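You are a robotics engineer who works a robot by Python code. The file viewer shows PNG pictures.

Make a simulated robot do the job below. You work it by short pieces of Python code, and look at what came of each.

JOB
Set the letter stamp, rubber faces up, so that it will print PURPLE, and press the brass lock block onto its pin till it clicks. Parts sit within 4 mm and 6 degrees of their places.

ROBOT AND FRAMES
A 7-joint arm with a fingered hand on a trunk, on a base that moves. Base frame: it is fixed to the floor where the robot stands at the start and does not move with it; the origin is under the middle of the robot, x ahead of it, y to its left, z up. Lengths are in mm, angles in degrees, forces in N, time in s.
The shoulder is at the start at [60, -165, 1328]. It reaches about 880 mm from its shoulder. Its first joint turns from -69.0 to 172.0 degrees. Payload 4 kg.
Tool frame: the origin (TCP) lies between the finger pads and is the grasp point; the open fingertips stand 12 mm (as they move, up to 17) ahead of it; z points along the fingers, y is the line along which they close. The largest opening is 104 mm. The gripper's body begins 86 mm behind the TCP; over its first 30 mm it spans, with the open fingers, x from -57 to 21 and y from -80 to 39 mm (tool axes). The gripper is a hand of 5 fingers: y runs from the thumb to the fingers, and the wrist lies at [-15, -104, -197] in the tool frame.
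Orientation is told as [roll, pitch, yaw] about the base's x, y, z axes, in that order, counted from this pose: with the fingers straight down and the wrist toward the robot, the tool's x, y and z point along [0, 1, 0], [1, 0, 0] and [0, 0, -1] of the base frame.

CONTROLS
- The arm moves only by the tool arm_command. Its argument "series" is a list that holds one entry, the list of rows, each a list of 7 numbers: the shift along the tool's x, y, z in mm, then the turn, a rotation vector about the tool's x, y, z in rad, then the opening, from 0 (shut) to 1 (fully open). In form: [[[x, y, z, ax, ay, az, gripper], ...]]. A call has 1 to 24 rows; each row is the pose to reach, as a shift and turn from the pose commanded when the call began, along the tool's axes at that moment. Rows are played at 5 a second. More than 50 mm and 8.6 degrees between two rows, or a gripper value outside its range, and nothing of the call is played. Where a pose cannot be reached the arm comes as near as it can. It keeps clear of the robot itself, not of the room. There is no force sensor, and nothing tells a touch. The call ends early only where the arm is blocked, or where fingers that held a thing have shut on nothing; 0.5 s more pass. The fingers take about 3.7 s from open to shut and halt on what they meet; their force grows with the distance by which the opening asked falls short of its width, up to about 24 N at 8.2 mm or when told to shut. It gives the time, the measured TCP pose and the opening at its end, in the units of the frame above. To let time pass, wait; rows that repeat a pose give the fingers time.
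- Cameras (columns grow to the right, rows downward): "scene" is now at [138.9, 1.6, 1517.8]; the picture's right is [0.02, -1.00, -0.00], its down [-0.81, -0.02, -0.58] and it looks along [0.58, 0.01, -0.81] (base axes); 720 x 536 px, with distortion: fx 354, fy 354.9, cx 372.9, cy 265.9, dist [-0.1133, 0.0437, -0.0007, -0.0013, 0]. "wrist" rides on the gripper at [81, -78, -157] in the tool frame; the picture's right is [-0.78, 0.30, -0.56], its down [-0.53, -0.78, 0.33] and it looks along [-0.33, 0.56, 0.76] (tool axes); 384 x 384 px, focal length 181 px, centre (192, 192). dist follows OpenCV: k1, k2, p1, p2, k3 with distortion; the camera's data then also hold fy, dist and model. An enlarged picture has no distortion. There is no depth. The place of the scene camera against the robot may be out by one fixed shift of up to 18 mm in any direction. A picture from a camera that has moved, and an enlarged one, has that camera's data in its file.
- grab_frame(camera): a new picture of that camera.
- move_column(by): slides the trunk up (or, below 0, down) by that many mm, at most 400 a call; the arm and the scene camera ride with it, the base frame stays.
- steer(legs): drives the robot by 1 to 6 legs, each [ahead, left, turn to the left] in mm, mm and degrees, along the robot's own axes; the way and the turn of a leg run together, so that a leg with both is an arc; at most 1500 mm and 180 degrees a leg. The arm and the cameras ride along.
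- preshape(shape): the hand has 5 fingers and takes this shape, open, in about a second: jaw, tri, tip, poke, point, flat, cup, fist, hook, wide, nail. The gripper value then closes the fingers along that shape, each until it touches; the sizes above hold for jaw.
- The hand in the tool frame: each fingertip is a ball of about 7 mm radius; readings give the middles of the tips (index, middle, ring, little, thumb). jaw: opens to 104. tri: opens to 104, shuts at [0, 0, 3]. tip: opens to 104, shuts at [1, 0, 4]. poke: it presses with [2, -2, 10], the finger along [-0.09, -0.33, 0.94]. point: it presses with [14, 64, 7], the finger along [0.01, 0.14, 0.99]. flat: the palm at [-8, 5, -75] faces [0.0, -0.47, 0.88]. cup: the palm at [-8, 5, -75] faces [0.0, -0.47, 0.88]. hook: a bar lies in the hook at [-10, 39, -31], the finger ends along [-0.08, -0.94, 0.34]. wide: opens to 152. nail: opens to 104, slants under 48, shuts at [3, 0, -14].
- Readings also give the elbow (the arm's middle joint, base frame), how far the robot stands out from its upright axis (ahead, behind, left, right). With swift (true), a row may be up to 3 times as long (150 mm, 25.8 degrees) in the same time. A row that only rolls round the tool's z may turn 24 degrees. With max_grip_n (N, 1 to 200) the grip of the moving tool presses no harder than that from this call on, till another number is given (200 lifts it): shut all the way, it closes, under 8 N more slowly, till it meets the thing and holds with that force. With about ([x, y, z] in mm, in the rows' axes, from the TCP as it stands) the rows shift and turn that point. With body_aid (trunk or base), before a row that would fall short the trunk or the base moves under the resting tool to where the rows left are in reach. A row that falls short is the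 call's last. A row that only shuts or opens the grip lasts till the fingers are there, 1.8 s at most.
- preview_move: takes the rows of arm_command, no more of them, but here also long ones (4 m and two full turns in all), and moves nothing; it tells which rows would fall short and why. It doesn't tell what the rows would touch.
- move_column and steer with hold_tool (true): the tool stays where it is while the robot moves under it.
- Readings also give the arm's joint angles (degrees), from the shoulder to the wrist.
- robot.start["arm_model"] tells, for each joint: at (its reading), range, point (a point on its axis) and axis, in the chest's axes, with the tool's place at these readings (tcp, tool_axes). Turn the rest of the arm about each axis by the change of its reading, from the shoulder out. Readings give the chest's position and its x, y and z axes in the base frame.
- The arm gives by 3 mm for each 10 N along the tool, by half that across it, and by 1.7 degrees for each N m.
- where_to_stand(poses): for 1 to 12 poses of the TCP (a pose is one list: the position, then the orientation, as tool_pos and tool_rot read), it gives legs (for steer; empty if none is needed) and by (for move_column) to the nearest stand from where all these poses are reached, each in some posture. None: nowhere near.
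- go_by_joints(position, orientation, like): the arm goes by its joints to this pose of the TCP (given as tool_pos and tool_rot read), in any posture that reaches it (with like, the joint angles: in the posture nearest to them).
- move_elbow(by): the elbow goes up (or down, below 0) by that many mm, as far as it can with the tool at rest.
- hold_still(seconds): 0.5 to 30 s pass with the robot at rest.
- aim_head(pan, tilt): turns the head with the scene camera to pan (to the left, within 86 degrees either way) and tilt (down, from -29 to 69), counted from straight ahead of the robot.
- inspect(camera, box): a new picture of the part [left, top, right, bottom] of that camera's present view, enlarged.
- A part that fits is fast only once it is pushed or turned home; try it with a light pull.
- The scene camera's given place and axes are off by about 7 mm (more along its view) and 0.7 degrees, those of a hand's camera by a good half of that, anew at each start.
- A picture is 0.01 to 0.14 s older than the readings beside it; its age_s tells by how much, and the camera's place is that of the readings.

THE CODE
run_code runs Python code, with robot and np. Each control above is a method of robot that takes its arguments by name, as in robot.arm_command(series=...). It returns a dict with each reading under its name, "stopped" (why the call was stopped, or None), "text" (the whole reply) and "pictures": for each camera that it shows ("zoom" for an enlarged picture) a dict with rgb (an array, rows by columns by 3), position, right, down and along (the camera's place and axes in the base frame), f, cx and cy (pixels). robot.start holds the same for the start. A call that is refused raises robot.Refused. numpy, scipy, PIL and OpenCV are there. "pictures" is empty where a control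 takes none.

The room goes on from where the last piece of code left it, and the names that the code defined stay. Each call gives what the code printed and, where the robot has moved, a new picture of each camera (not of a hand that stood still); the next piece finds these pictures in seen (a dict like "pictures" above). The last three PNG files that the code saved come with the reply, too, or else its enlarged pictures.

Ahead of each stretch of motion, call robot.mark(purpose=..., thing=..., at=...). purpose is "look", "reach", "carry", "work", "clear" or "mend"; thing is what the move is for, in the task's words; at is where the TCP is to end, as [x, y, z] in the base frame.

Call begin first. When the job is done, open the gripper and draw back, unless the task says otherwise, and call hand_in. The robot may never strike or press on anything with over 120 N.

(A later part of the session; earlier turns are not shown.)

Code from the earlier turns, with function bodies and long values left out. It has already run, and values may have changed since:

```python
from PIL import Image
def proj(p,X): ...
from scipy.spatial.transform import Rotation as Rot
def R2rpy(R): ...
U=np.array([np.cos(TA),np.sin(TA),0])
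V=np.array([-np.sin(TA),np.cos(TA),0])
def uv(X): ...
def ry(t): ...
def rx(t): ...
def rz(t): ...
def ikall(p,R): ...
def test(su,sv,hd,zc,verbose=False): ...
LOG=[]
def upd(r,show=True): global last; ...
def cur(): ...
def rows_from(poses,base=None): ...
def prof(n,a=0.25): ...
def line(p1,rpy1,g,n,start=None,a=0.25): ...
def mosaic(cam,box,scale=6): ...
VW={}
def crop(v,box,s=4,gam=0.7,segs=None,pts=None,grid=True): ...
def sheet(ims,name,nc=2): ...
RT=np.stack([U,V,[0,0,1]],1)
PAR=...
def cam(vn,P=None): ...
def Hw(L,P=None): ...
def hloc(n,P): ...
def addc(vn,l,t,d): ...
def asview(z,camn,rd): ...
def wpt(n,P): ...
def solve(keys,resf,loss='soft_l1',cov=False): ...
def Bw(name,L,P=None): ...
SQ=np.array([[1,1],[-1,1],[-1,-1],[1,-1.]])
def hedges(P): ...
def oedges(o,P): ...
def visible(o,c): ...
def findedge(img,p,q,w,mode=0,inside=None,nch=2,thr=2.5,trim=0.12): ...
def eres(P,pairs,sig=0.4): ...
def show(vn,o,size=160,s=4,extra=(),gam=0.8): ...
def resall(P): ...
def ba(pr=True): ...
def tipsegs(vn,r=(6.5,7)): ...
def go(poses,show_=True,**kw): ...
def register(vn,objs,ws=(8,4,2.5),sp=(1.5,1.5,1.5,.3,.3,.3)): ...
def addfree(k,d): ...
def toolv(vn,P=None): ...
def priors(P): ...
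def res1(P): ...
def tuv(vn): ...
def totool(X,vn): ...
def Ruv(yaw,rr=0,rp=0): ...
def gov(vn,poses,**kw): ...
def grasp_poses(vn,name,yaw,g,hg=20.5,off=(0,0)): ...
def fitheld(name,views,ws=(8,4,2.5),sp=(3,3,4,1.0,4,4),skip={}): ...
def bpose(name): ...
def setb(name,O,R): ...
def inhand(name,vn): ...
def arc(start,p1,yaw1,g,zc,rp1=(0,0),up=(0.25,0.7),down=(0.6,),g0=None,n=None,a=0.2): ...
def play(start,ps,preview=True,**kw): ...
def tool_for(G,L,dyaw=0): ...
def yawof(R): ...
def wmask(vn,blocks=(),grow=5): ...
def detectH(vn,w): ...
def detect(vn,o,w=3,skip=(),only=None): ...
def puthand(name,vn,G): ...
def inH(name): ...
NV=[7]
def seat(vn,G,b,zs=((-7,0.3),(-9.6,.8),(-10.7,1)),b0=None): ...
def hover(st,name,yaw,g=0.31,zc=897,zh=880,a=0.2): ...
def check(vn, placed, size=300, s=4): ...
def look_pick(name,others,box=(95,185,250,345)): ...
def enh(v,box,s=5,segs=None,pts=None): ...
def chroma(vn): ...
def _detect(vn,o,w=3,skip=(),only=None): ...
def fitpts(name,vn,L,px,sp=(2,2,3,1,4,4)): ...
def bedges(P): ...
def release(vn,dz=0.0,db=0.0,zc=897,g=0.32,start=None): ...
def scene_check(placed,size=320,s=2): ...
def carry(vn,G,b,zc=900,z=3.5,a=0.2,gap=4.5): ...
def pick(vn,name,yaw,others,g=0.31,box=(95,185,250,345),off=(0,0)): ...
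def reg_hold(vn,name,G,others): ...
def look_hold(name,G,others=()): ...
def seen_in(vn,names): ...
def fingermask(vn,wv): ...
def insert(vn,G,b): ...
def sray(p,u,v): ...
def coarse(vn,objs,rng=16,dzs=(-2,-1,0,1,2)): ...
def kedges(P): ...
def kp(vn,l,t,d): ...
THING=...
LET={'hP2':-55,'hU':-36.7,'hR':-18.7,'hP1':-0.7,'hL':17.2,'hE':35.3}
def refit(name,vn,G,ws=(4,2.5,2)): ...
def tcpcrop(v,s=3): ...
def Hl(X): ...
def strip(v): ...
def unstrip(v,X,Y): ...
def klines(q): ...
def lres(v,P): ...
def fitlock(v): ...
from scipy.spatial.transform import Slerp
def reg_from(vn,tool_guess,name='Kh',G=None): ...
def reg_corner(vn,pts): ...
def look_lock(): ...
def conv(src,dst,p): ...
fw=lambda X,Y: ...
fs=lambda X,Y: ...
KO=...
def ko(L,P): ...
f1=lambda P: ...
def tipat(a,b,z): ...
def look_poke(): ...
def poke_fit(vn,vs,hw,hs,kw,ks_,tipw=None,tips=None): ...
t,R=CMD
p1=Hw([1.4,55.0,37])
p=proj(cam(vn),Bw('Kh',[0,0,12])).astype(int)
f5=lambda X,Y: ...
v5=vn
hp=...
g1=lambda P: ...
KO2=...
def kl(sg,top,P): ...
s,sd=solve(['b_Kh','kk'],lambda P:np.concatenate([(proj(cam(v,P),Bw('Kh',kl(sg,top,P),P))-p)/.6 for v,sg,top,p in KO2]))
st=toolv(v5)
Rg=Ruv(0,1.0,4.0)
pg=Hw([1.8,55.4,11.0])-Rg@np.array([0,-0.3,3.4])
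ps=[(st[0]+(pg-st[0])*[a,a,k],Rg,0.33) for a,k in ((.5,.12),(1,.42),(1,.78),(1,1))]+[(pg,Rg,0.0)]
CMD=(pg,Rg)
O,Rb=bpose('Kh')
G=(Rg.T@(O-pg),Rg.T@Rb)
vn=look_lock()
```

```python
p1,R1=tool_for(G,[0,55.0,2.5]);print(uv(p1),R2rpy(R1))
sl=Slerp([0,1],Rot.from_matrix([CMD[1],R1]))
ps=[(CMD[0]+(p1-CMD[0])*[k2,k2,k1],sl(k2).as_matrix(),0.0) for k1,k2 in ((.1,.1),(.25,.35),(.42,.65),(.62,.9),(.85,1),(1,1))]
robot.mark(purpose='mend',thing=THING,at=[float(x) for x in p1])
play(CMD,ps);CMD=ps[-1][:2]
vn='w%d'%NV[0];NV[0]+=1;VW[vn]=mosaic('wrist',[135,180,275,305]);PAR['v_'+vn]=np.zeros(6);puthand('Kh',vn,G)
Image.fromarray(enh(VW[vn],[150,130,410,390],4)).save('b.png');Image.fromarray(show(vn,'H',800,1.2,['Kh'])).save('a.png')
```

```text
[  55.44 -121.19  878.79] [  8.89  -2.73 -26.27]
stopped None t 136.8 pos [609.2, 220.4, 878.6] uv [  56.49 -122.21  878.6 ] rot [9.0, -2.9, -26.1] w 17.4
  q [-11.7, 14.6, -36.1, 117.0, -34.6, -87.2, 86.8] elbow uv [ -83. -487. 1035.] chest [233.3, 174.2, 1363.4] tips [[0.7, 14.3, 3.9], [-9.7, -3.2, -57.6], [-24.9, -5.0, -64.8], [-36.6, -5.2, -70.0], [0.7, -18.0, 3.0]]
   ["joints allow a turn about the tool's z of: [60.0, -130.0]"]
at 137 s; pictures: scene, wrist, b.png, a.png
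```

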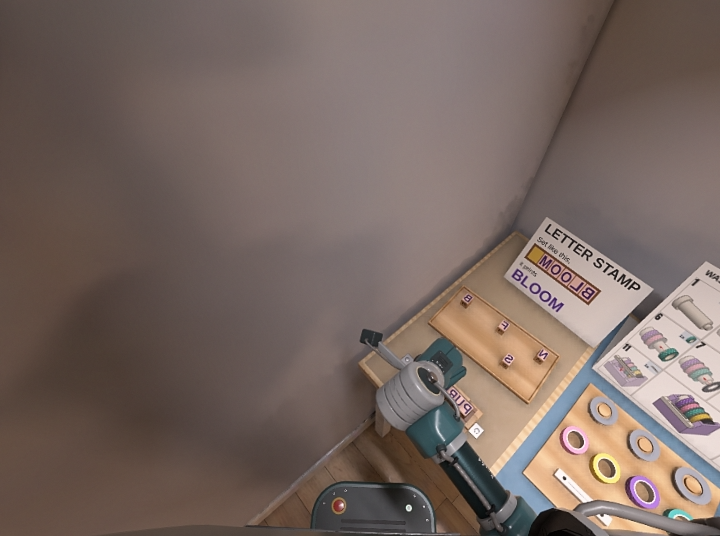

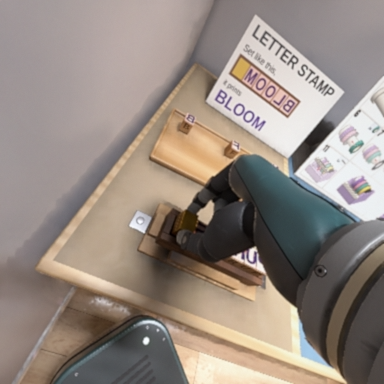

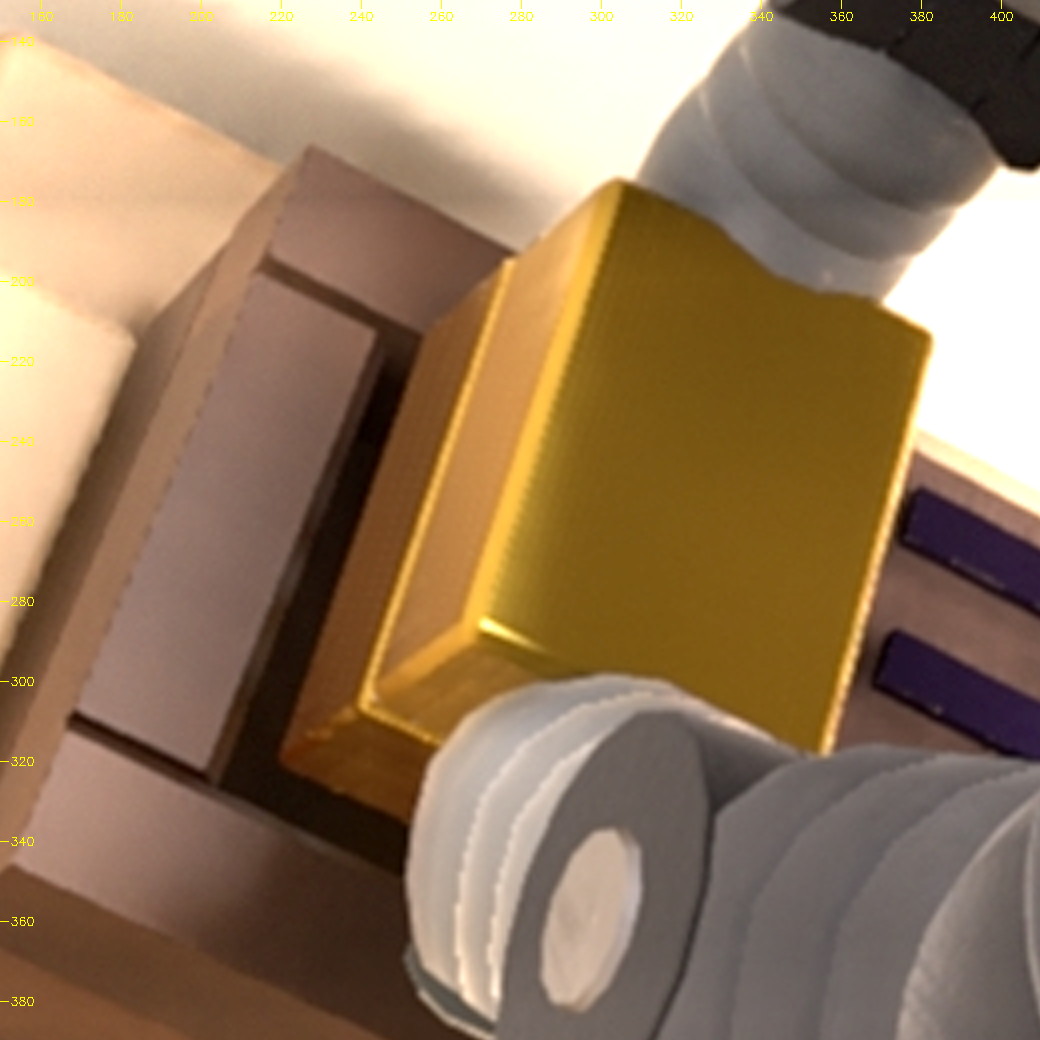

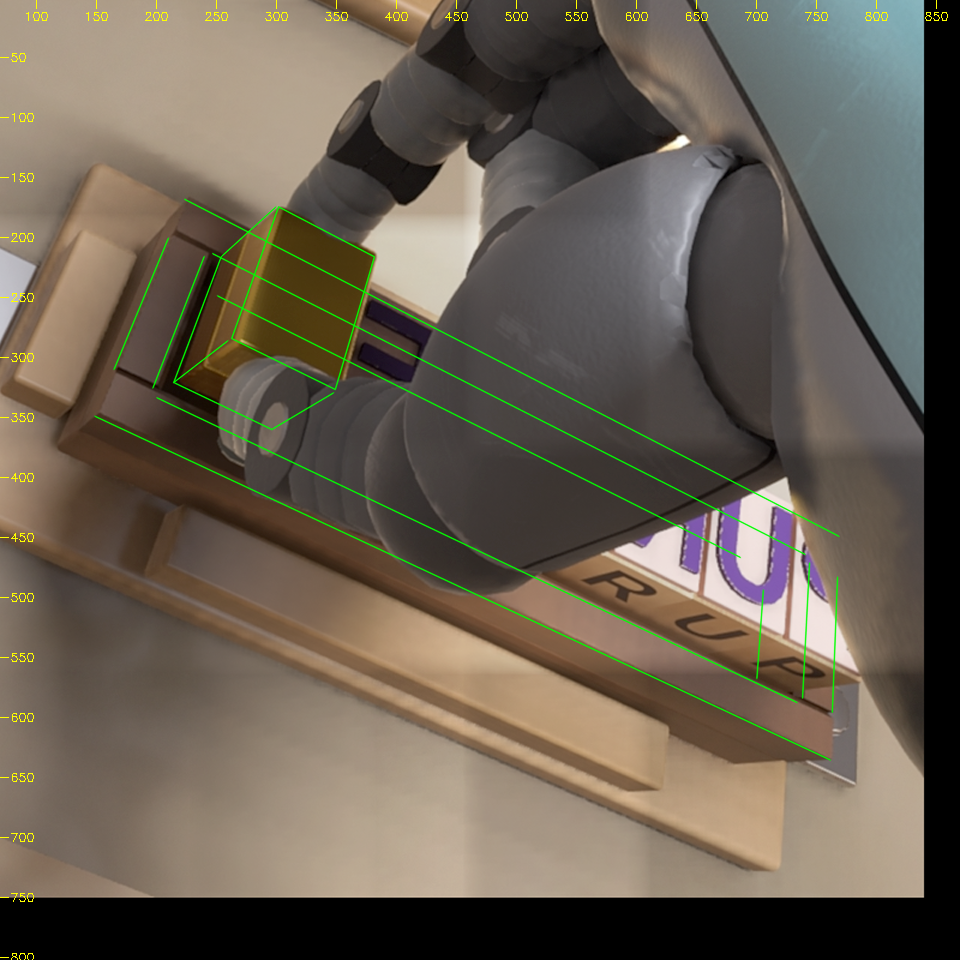

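```python
KL=dict(tBL=(11.5,8.62,22.7),tBR=(11.54,-8.66,22.7),tFL=(-11.5,8.62,22.7),sBL=(11.6,8.77,10.83),sFL=(-11.6,8.77,10.83),bBL=(11.72,8.85,0),bFL=(-11.72,8.85,0))
def lockfit(vn,hp,kp_,G,extra={},zs=0.5):
    f=lambda X,Y:np.array([150+(X-1.5)/4,130+(Y-1.5)/4]);hp={k:f(*p) for k,p in hp.items()};hp.update({k:np.array(p,float) for k,p in extra.items()})
    PAR['v_'+vn]=np.zeros(6)
    g1=lambda P:np.concatenate([(proj(cam(vn,P),Hw(hloc(n,P),P))-p)/.6 for n,p in hp.items()]+[P['v_'+vn]/[1.2,1.2,.7,.15,.15,.15]])
    solve(['v_'+vn],g1);puthand('Kh',vn,G);wmask(vn,['Kh',*LET],6);detect(vn,'H',2.5);s,sd=solve(['v_'+vn],lambda P:np.concatenate([g1(P)]+eres(P,[(vn,'H')])))
    print('tool',tuv(vn),'cmd',uv(CMD[0]),R2rpy(CMD[1]),np.abs(s.fun).max().round(1))
    puthand('Kh',vn,G);t,R=toolv(vn);g0=G[0]+G[1]@[0,0,19.3]
    s,sd=solve(['b_Kh'],lambda P:np.concatenate([(proj(cam(vn,P),Bw('Kh',KL[k],P))-f(*p))/.7 for k,p in kp_.items()]+[(R.T@(Bw('Kh',[0,0,19.3],P)-t)-g0)/[1,1,zs]]));print(s.fun.round(1),sd['b_Kh'])
    G2=inhand('Kh',vn);inH('Kh');print('feet',[Hl(Bw('Kh',[11.75*c_[0],8.88*c_[1],0])).round(2).tolist() for c_ in SQ]);return G2
G53=lockfit(vn,dict(o_BL=(309,144),i_BL=(268,254),eo_BL=(260,272),ei_BL=(379,332),eo_FL=(77,707),i_FL=(67,727),o_FL=(11,864),ei_FL=(205,772)),dict(tBL=(618,180),tBR=(932,337),tFL=(478,628),sBL=(509,261),sFL=(364,706),bBL=(424,336),bFL=(279,763)),G,dict(o_FR=(763,635)))
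```

```text
tool [  55.57 -121.55  878.2     9.03   -2.82    0.11] cmd [  55.44 -121.19  878.79] [  8.89  -2.73 -26.27] 2.0
[-0.5  0.3  1.2 -0.4 -0.8  0.4  0.3  1.4  1.2 -1.6 -0.8 -0.2 -0.4  0.  -0.7  0.4 -0.2] [0.25 0.15 0.28 0.42 0.36 0.34]
in hand: bottom [-2.03 -0.68 22.75] grip pt [ 0.81 -0.03  2.46] up [  7.94   1.81 -56.72] x [ 1.99 57.23  2.1 ]
Kh in holder: bottom a,b,z [ 0.85 54.3   1.95] yaw 2.57 lean a,b [-1.01 -1.06]
feet [[12.19, 63.7, 2.32], [-11.29, 62.64, 1.89], [-10.48, 44.9, 1.57], [12.99, 45.96, 2.01]]
at 137 s; pictures: none, as the robot has not moved
```

```python
def tool_for2(G,L,dyaw=0,leanb=0):
    O=Hw(L);Rb=RT@rz(np.radians(PAR['H'][2]+dyaw))@rx(np.radians(-leanb));R=Rb@G[1].T;return O-R@G[0],R
ps=[(*tool_for2(G53,[0,b,z],-0.7,-1.0),0.0) for b,z in ((54.8,1.8),(55.0,0.8),(55.1,-1),(55.2,-3),(55.4,-4.8),(55.5,-6.3),(55.5,-7.3))]
robot.mark(purpose='carry',thing=THING,at=[float(x) for x in ps[-1][0]])
play(toolv(vn),ps);CMD=ps[-1][:2]
def snap():
    vn='w%d'%NV[0];NV[0]+=1;VW[vn]=mosaic('wrist',[135,180,275,305]);PAR['v_'+vn]=np.zeros(6)
    Image.fromarray(enh(VW[vn],[150,130,410,390],4)).save('b.png');print('cmd',uv(CMD[0]),LOG[-1]['chest axes'][2]);return vn
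vn=snap()
```

```text
stopped None t 138.6 pos [610.3, 223.4, 868.0] uv [  56.16 -119.03  868.  ] rot [8.8, -1.6, -29.5] w 17.4
  q [-11.6, 12.5, -35.1, 114.7, -35.0, -87.9, 88.7] elbow uv [ -89. -477. 1033.] chest [233.2, 174.2, 1363.4] tips [[0.7, 14.3, 3.9], [-9.7, -3.2, -57.6], [-24.9, -5.0, -64.8], [-36.6, -5.2, -70.0], [0.7, -18.0, 3.0]]
   ["joints allow a turn about the tool's z of: [60.0, -130.0]"]
cmd [  55.06 -120.32  868.96] [0.0012, -0.0013, 1.0]
at 139 s; pictures: scene, wrist, b.png
```

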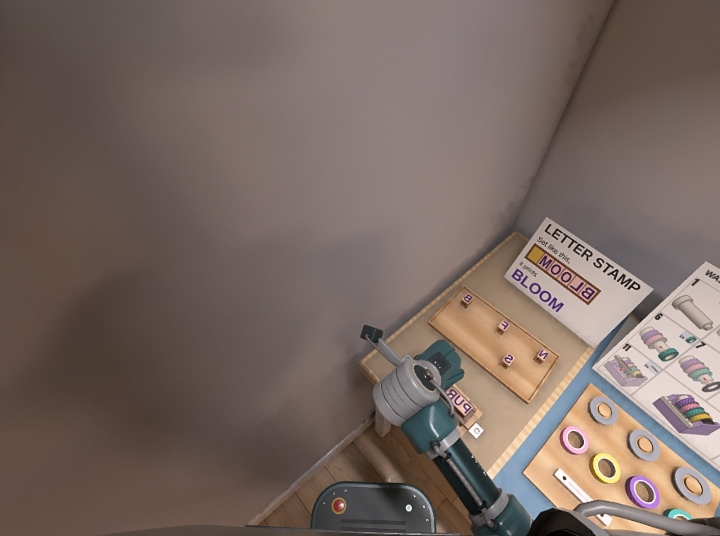

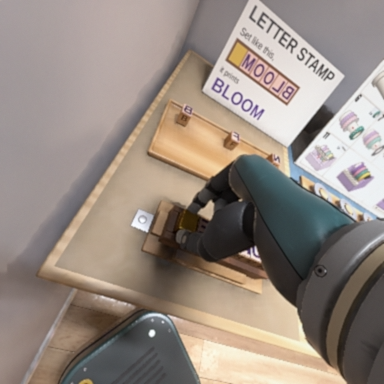

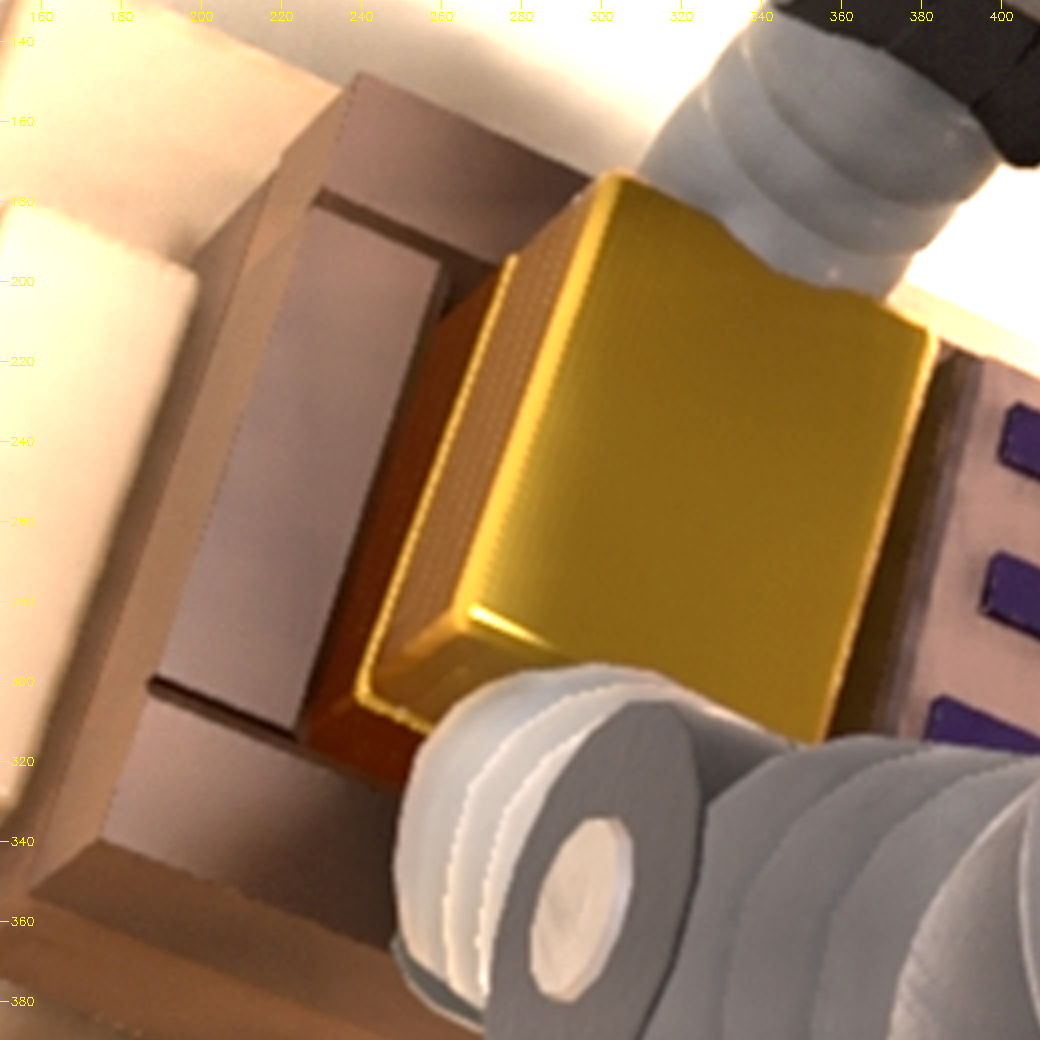

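```python
G54=lockfit(vn,dict(o_BL=(360,71),i_BL=(323,186),eo_BL=(315,205),ei_BL=(439,262),eo_FL=(156,673),i_FL=(147,692),o_FL=(100,838),ei_FL=(292,732)),dict(tBL=(613,175),tBR=(938,336),tFL=(464,615),sBL=(510,257),sFL=(361,694)),G53)
```

```text
tool [  55.41 -121.33  868.63    8.95   -1.63   -3.4 ] cmd [  55.06 -120.32  868.96] [  8.97  -1.77 -29.15] 1.5
[ 0.7 -0.3 -1.2 -0.7  0.1  0.7  0.6  1.2 -0.4 -0.7  0.4  0.1 -0.3] [0.34 0.26 0.32 0.46 0.62 0.6 ]
in hand: bottom [-1.93 -0.64 22.56] grip pt [1.24 0.02 2.32] up [  8.86   1.85 -56.58] x [ 0.78 57.26  1.99]
Kh in holder: bottom a,b,z [ 0.35 54.55 -7.42] yaw -2.17 lean a,b [ 0.21 -0.06]
feet [[12.42, 62.98, -7.46], [-11.06, 63.86, -7.37], [-11.73, 46.12, -7.39], [11.75, 45.23, -7.48]]
at 139 s; pictures: none, as the robot has not moved
```

```python
t,R=CMD
ps=[(t-[0,0,d]-V*0.12*d,rz(np.radians(min(1.3,d*0.5)))@R,0.0) for d in (1.2,2.8,4.5,6.2,7.5)]
robot.mark(purpose='work',thing=THING,at=[float(x) for x in ps[-1][0]])
r=upd(robot.arm_command(series=[rows_from(ps,CMD)],max_grip_n=24));CMD=ps[-1][:2]
vn=snap()
```

```text
stopped None t 139.7 pos [608.9, 221.7, 865.3] uv [  55.65 -121.17  865.3 ] rot [9.2, -1.5, -28.5] w 16.2
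  q [-11.5, 13.6, -35.5, 114.4, -34.1, -86.9, 89.1] elbow uv [ -85. -479. 1038.] chest [232.8, 173.2, 1363.9] tips [[-0.2, 15.8, 4.4], [-7.8, -3.6, -58.4], [-24.9, -5.0, -64.8], [-36.6, -5.2, -70.0], [1.2, -16.0, 3.3]]
cmd [  55.06 -121.22  861.46] [0.0006, -0.0013, 1.0]
at 140 s; pictures: scene, wrist, b.png
```

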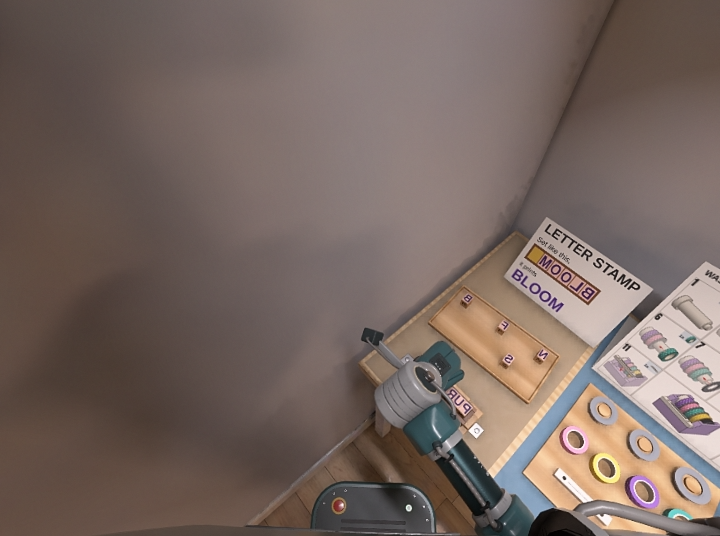

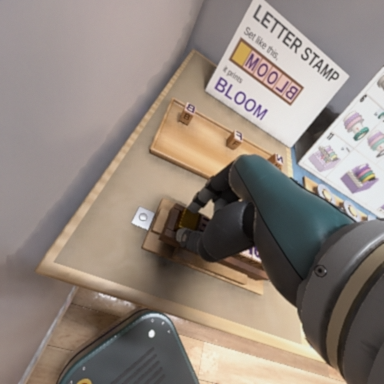

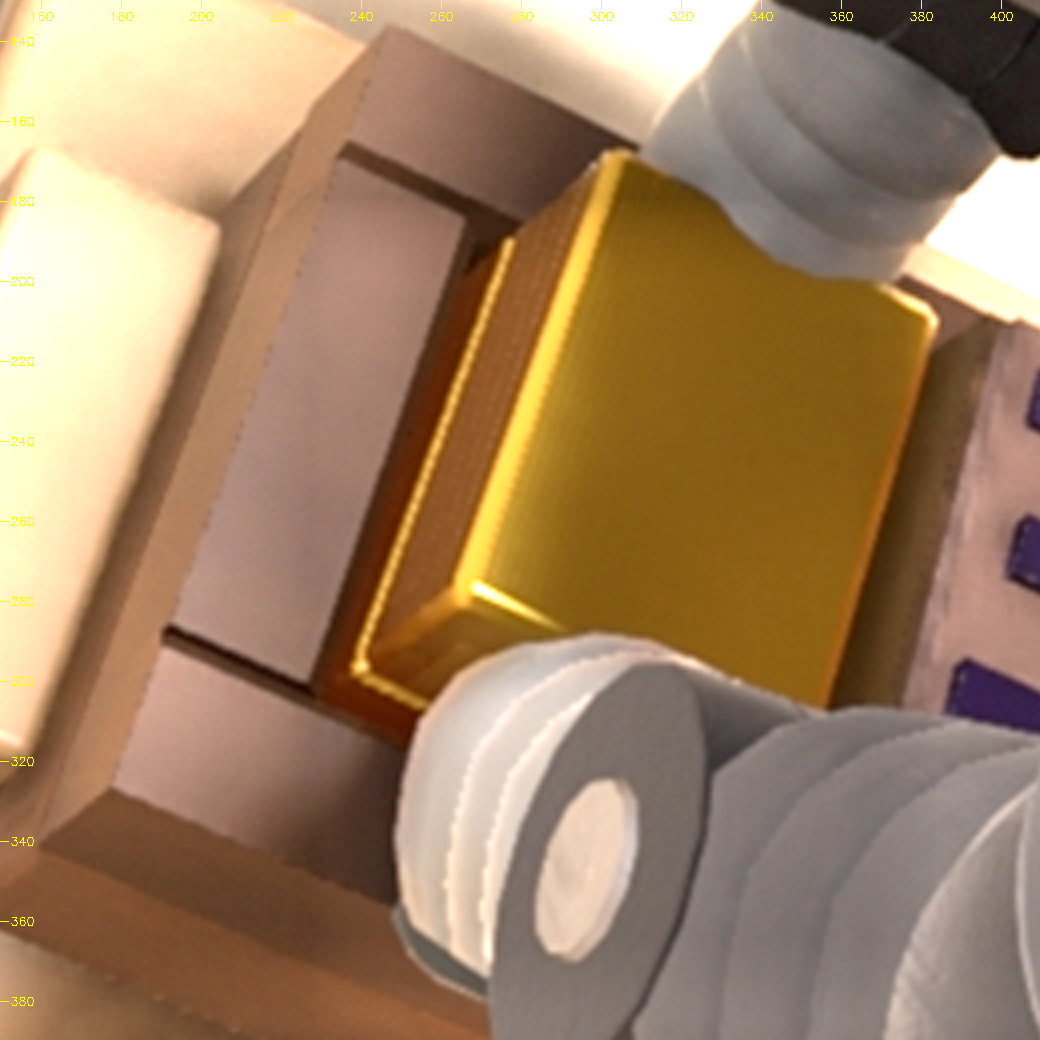

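```python
G55=lockfit(vn,dict(o_BL=(385,23),i_BL=(346,142),eo_BL=(338,159),ei_BL=(464,218),eo_FL=(171,622),i_FL=(162,641),o_FL=(111,787),ei_FL=(308,684)),dict(tBL=(613,152),tBR=(939,315),tFL=(466,592),sBL=(508,238),sFL=(358,668)),G54,zs=1.0)
```

```text
tool [  54.76 -121.98  865.19    8.98   -1.6    -2.27] cmd [  55.06 -121.22  861.46] [  8.97  -1.77 -27.85] 2.0
[ 1.  -0.2 -1.9 -0.4 -0.1  0.1  0.6  0.3 -0.1  0.3  0.7  0.6 -0.6] [0.45 0.29 0.3  0.73 0.59 0.52]
in hand: bottom [-1.02 -0.1  22.01] grip pt [1.91 0.68 1.73] up [  8.19   2.17 -56.67] x [ 0.66 57.25  2.29]
Kh in holder: bottom a,b,z [  0.2   54.71 -10.17] yaw -1.1 lean a,b [ 0.54 -0.78]
feet [[12.12, 63.36, -10.16], [-11.38, 63.81, -9.93], [-11.72, 46.05, -10.17], [11.77, 45.6, -10.4]]
at 140 s; pictures: none, as the robot has not moved
```

```python
t,R=CMD
ps=[(t-[0,0,d],R,0.0) for d in (1.3,3,4.3,5)]
robot.mark(purpose='work',thing=THING,at=[float(x) for x in ps[-1][0]])
r=upd(robot.arm_command(series=[rows_from(ps,CMD)]));CMD=ps[-1][:2]
vn=snap()
```

```text
stopped None t 140.6 pos [608.7, 221.9, 865.0] uv [  55.38 -121.08  865.  ] rot [9.4, -1.3, -28.5] w 16.4
  q [-11.5, 13.6, -35.3, 114.3, -33.7, -86.5, 89.2] elbow uv [ -85. -479. 1038.] chest [231.3, 173.6, 1364.0] tips [[-0.2, 15.8, 4.4], [-7.8, -3.6, -58.4], [-24.9, -5.0, -64.8], [-36.6, -5.2, -70.0], [1.3, -16.1, 3.0]]
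cmd [  55.06 -121.22  856.46] [-0.0005, -0.0014, 1.0]
at 141 s; pictures: scene, wrist, b.png
```

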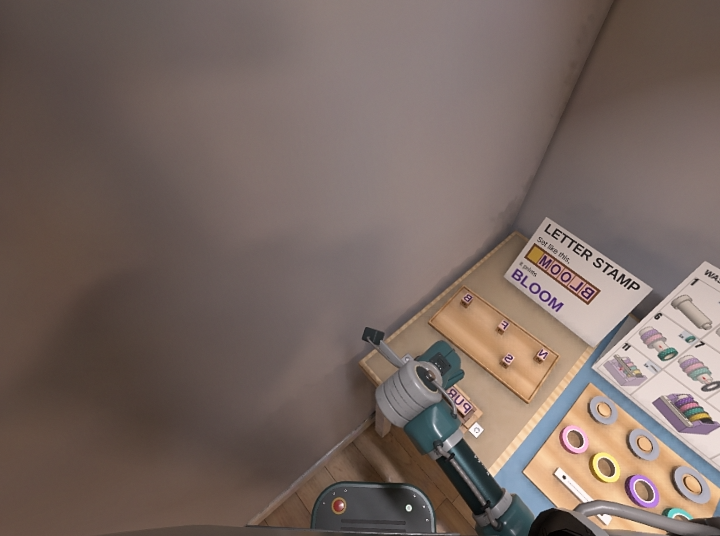

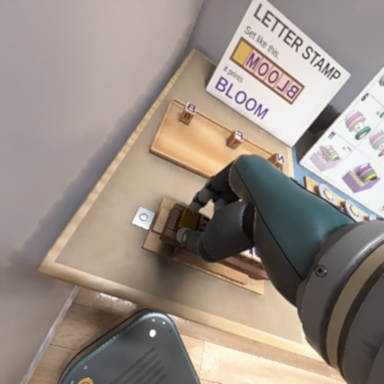

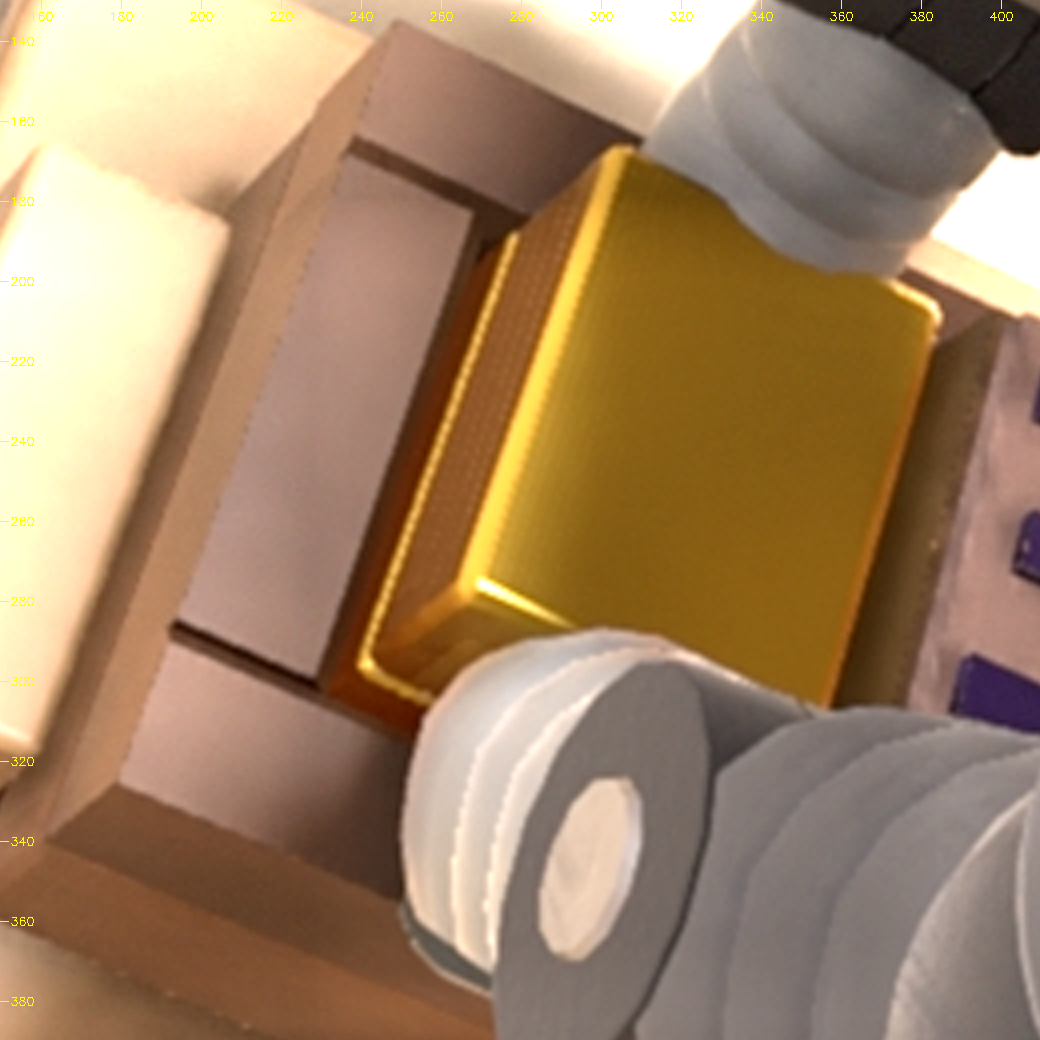

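```python
t,R=CMD
ps=[(np.r_[t[:2],z],R,0.0) for z in (858.5,862,864.8,866.3,867.3)]
robot.mark(purpose='work',thing=THING,at=[float(x) for x in ps[-1][0]])
r=upd(robot.arm_command(series=[rows_from(ps,CMD)]));CMD=ps[-1][:2]
vn=snap()
sheet([crop(VW[v],[60,110,420,470],1.8,.7) for v in('w54','w55','w56',vn)],'a.png')
```

```text
stopped None t 141.9 pos [608.6, 220.7, 866.5] uv [  55.82 -122.2   866.5 ] rot [8.9, -1.4, -28.5] w 15.9
  q [-11.6, 13.4, -35.4, 114.8, -34.2, -87.2, 88.7] elbow uv [ -87. -480. 1032.] chest [232.5, 173.7, 1363.9] tips [[-0.2, 15.8, 4.4], [-7.8, -3.6, -58.4], [-24.9, -5.0, -64.8], [-36.6, -5.2, -70.0], [0.9, -16.6, 3.2]]
cmd [  55.06 -121.22  867.3 ] [0.0013, -0.0012, 1.0]
at 142 s; pictures: scene, wrist, b.png, a.png
```

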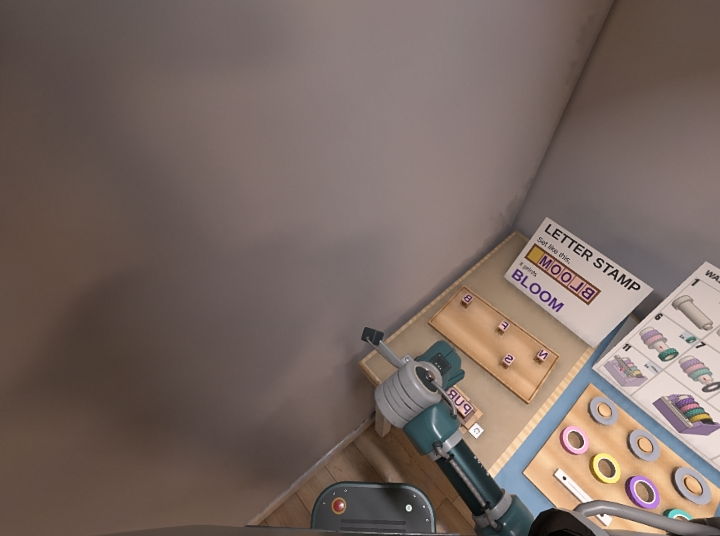

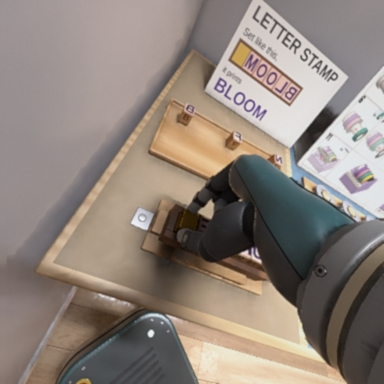

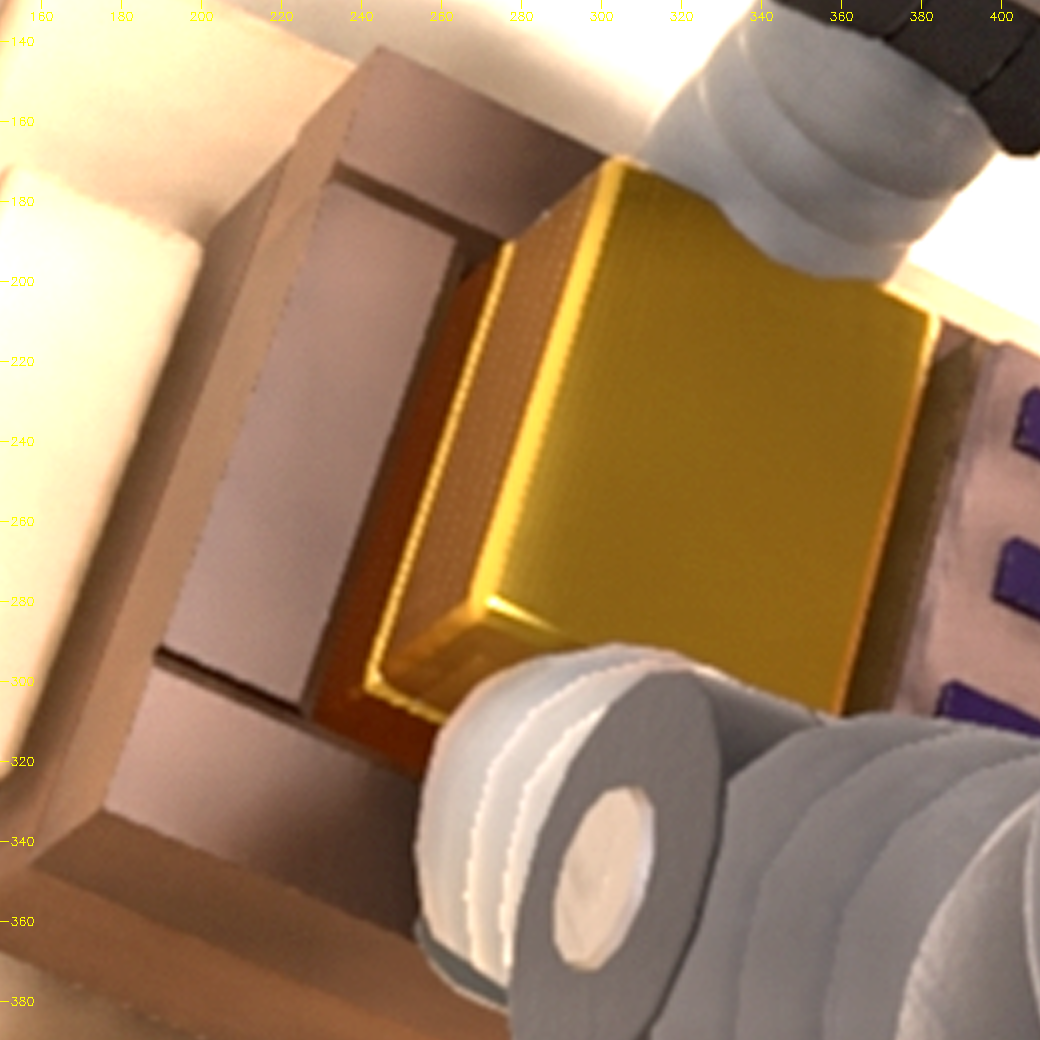

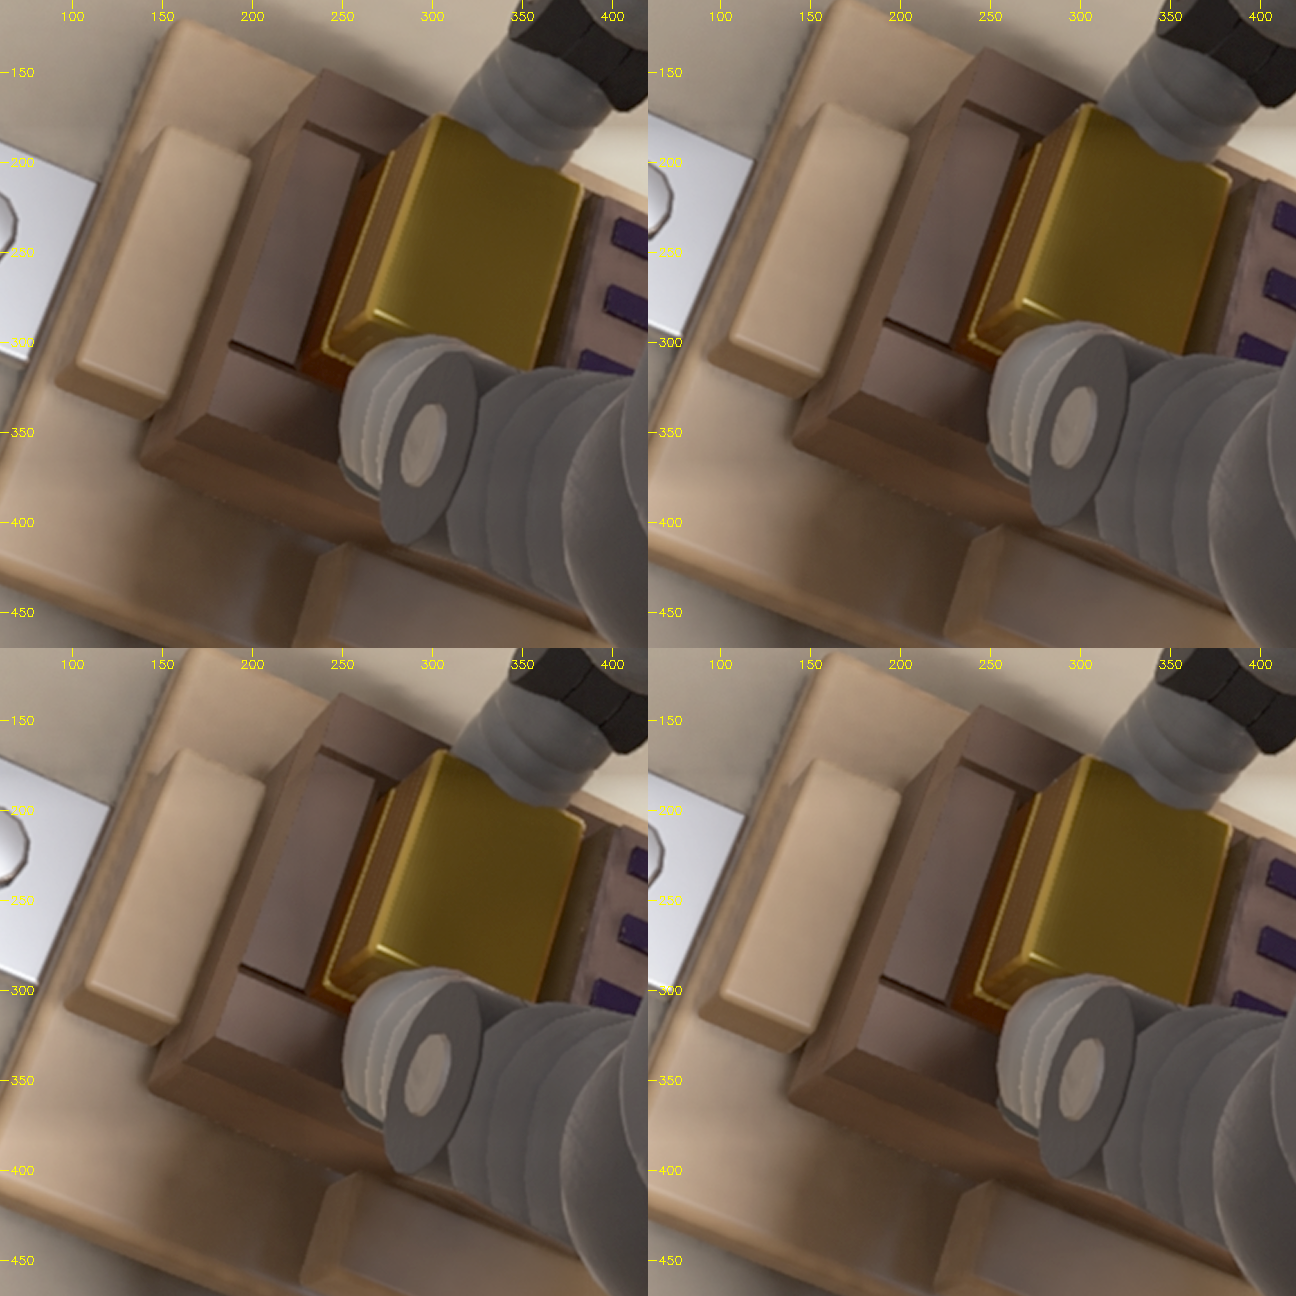

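```python
vn=snap();print(vn)
r=robot.grab_frame(camera='wrist');Image.fromarray(r['pictures']['wrist']['rgb']).resize((900,900),Image.BICUBIC).save('a.png')
S=mosaic('scene',[385,338,505,438]);Image.fromarray(S['rgb']).resize((S['rgb'].shape[1]*3//2,S['rgb'].shape[0]*3//2),Image.BICUBIC).save('c.png')
print(sorted(VW.keys()))
```

```text
cmd [  55.06 -121.22  867.3 ] [0.0013, -0.0012, 1.0]
w58
['s0', 's0k', 's1', 's15', 's2', 's20', 's26', 's3', 's31', 's36', 's4', 's48', 's48z', 's49', 's5', 's50', 's6', 's9', 'sw', 'sx', 'tmp', 'w0a', 'w0b', 'w1', 'w10', 'w11', 'w12', 'w12z', 'w13', 'w14', 'w16', 'w17', 'w18', 'w19', 'w2', 'w21', 'w22', 'w23', 'w24', 'w25', 'w27', 'w28', 'w29', 'w3', 'w30', 'w32', 'w33', 'w34', 'w35', 'w37', 'w38', 'w39', 'w4', 'w40', 'w41', 'w42', 'w43', 'w44', 'w45', 'w46', 'w47', 'w48', 'w48b', 'w48z', 'w49', 'w5', 'w50', 'w51', 'w52', 'w53', 'w54', 'w55', 'w56', 'w57', 'w58', 'w6', 'w7', 'w8', 'w9', 'ww', 'z']
at 142 s; pictures: b.png, a.png, c.png
```

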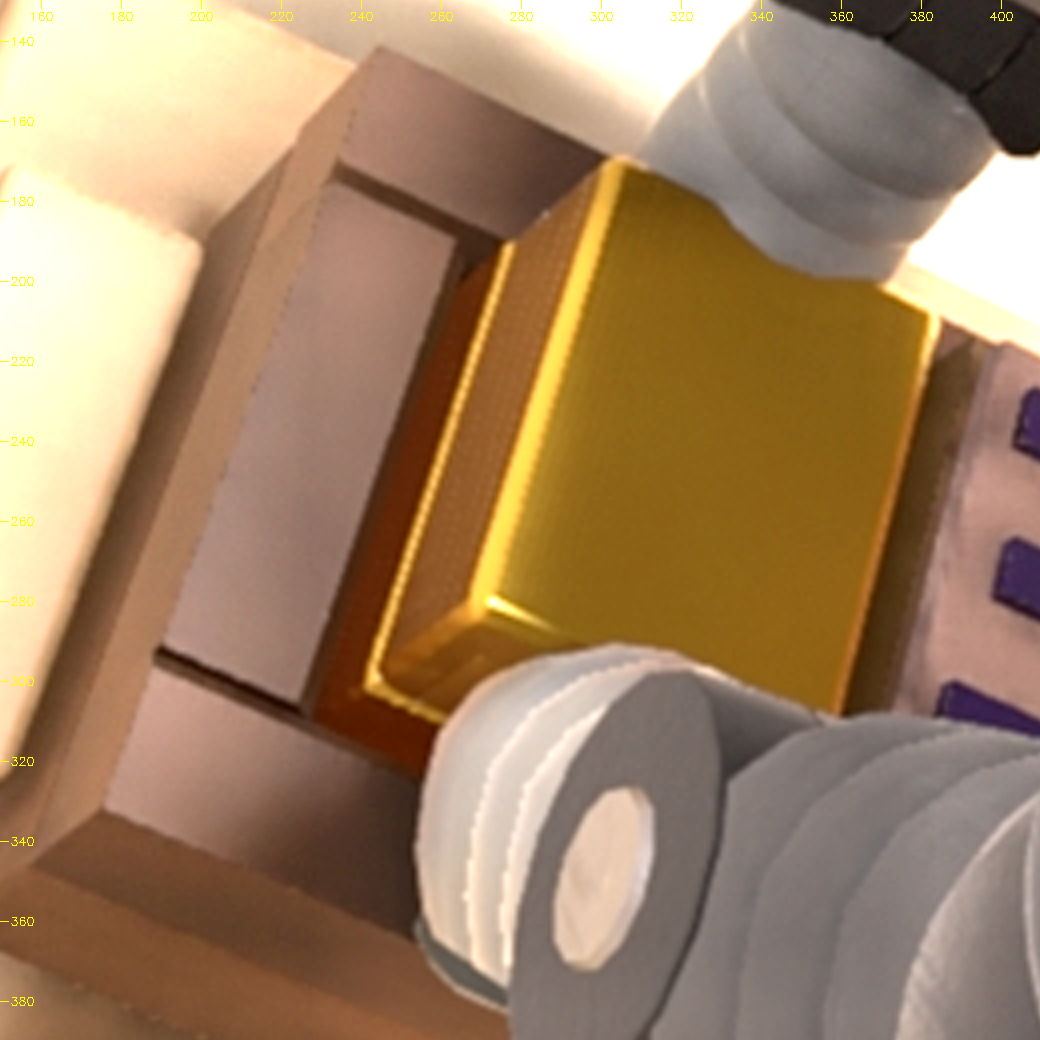

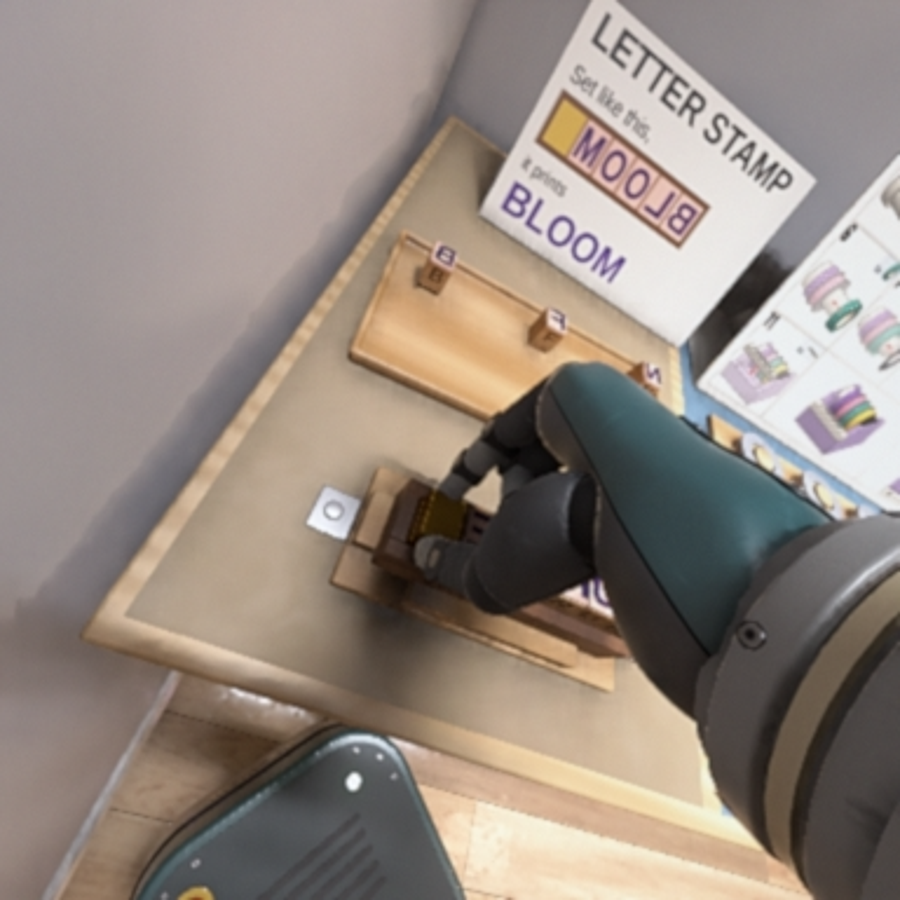

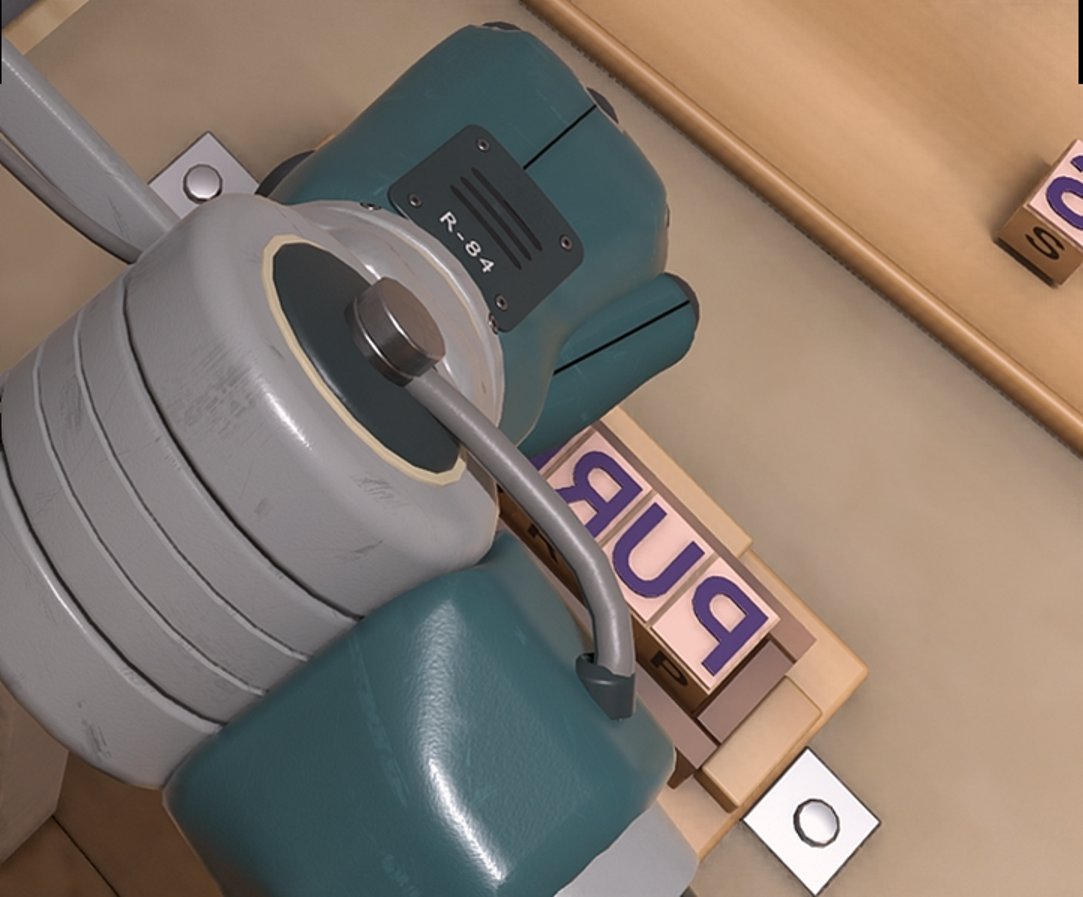

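```python
sheet([enh(VW[v],[170,135,400,350],3) for v in ['w54','w55','w56','w57']],'a.png',2)
for v in ['w53','w54','w55','w56','w57','w58']: print(v,tuv(v), uv(VW[v]['tool'][0]), VW[v]['tips'][[0,4]].tolist())
print(G54,G55)
```

```text
w53 [  55.57 -121.55  878.2     9.03   -2.82    0.11] [  56.49 -122.21  878.6 ] [[0.7, 14.3, 3.9], [0.7, -18.0, 3.0]]
w54 [  55.41 -121.33  868.63    8.95   -1.63   -3.4 ] [  56.16 -119.03  868.  ] [[0.7, 14.3, 3.9], [0.7, -18.0, 3.0]]
w55 [  54.76 -121.98  865.19    8.98   -1.6    -2.27] [  55.65 -121.17  865.3 ] [[-0.2, 15.8, 4.4], [1.2, -16.0, 3.3]]
w56 [  54.24 -121.57  866.22    9.36   -1.34   -2.53] [  55.38 -121.08  865.  ] [[-0.2, 15.8, 4.4], [1.3, -16.1, 3.0]]
w57 [  56.48 -121.3   866.23    9.02   -1.53   -2.51] [  55.82 -122.2   866.5 ] [[-0.2, 15.8, 4.4], [0.9, -16.6, 3.2]]
w58 [  56.48 -121.3   866.23    9.02   -1.53   -2.51] [  55.82 -122.2   866.5 ] [[-0.2, 15.8, 4.4], [0.9, -16.6, 3.2]]
(array([-1.93, -0.64, 22.56]), array([[ 0.01,  0.99,  0.15],
       [ 1.  , -0.02,  0.03],
       [ 0.03,  0.15, -0.99]])) (array([-1.02, -0.1 , 22.01]), array([[ 0.01,  0.99,  0.14],
       [ 1.  , -0.02,  0.04],
       [ 0.04,  0.14, -0.99]]))
at 142 s; pictures: a.png
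```

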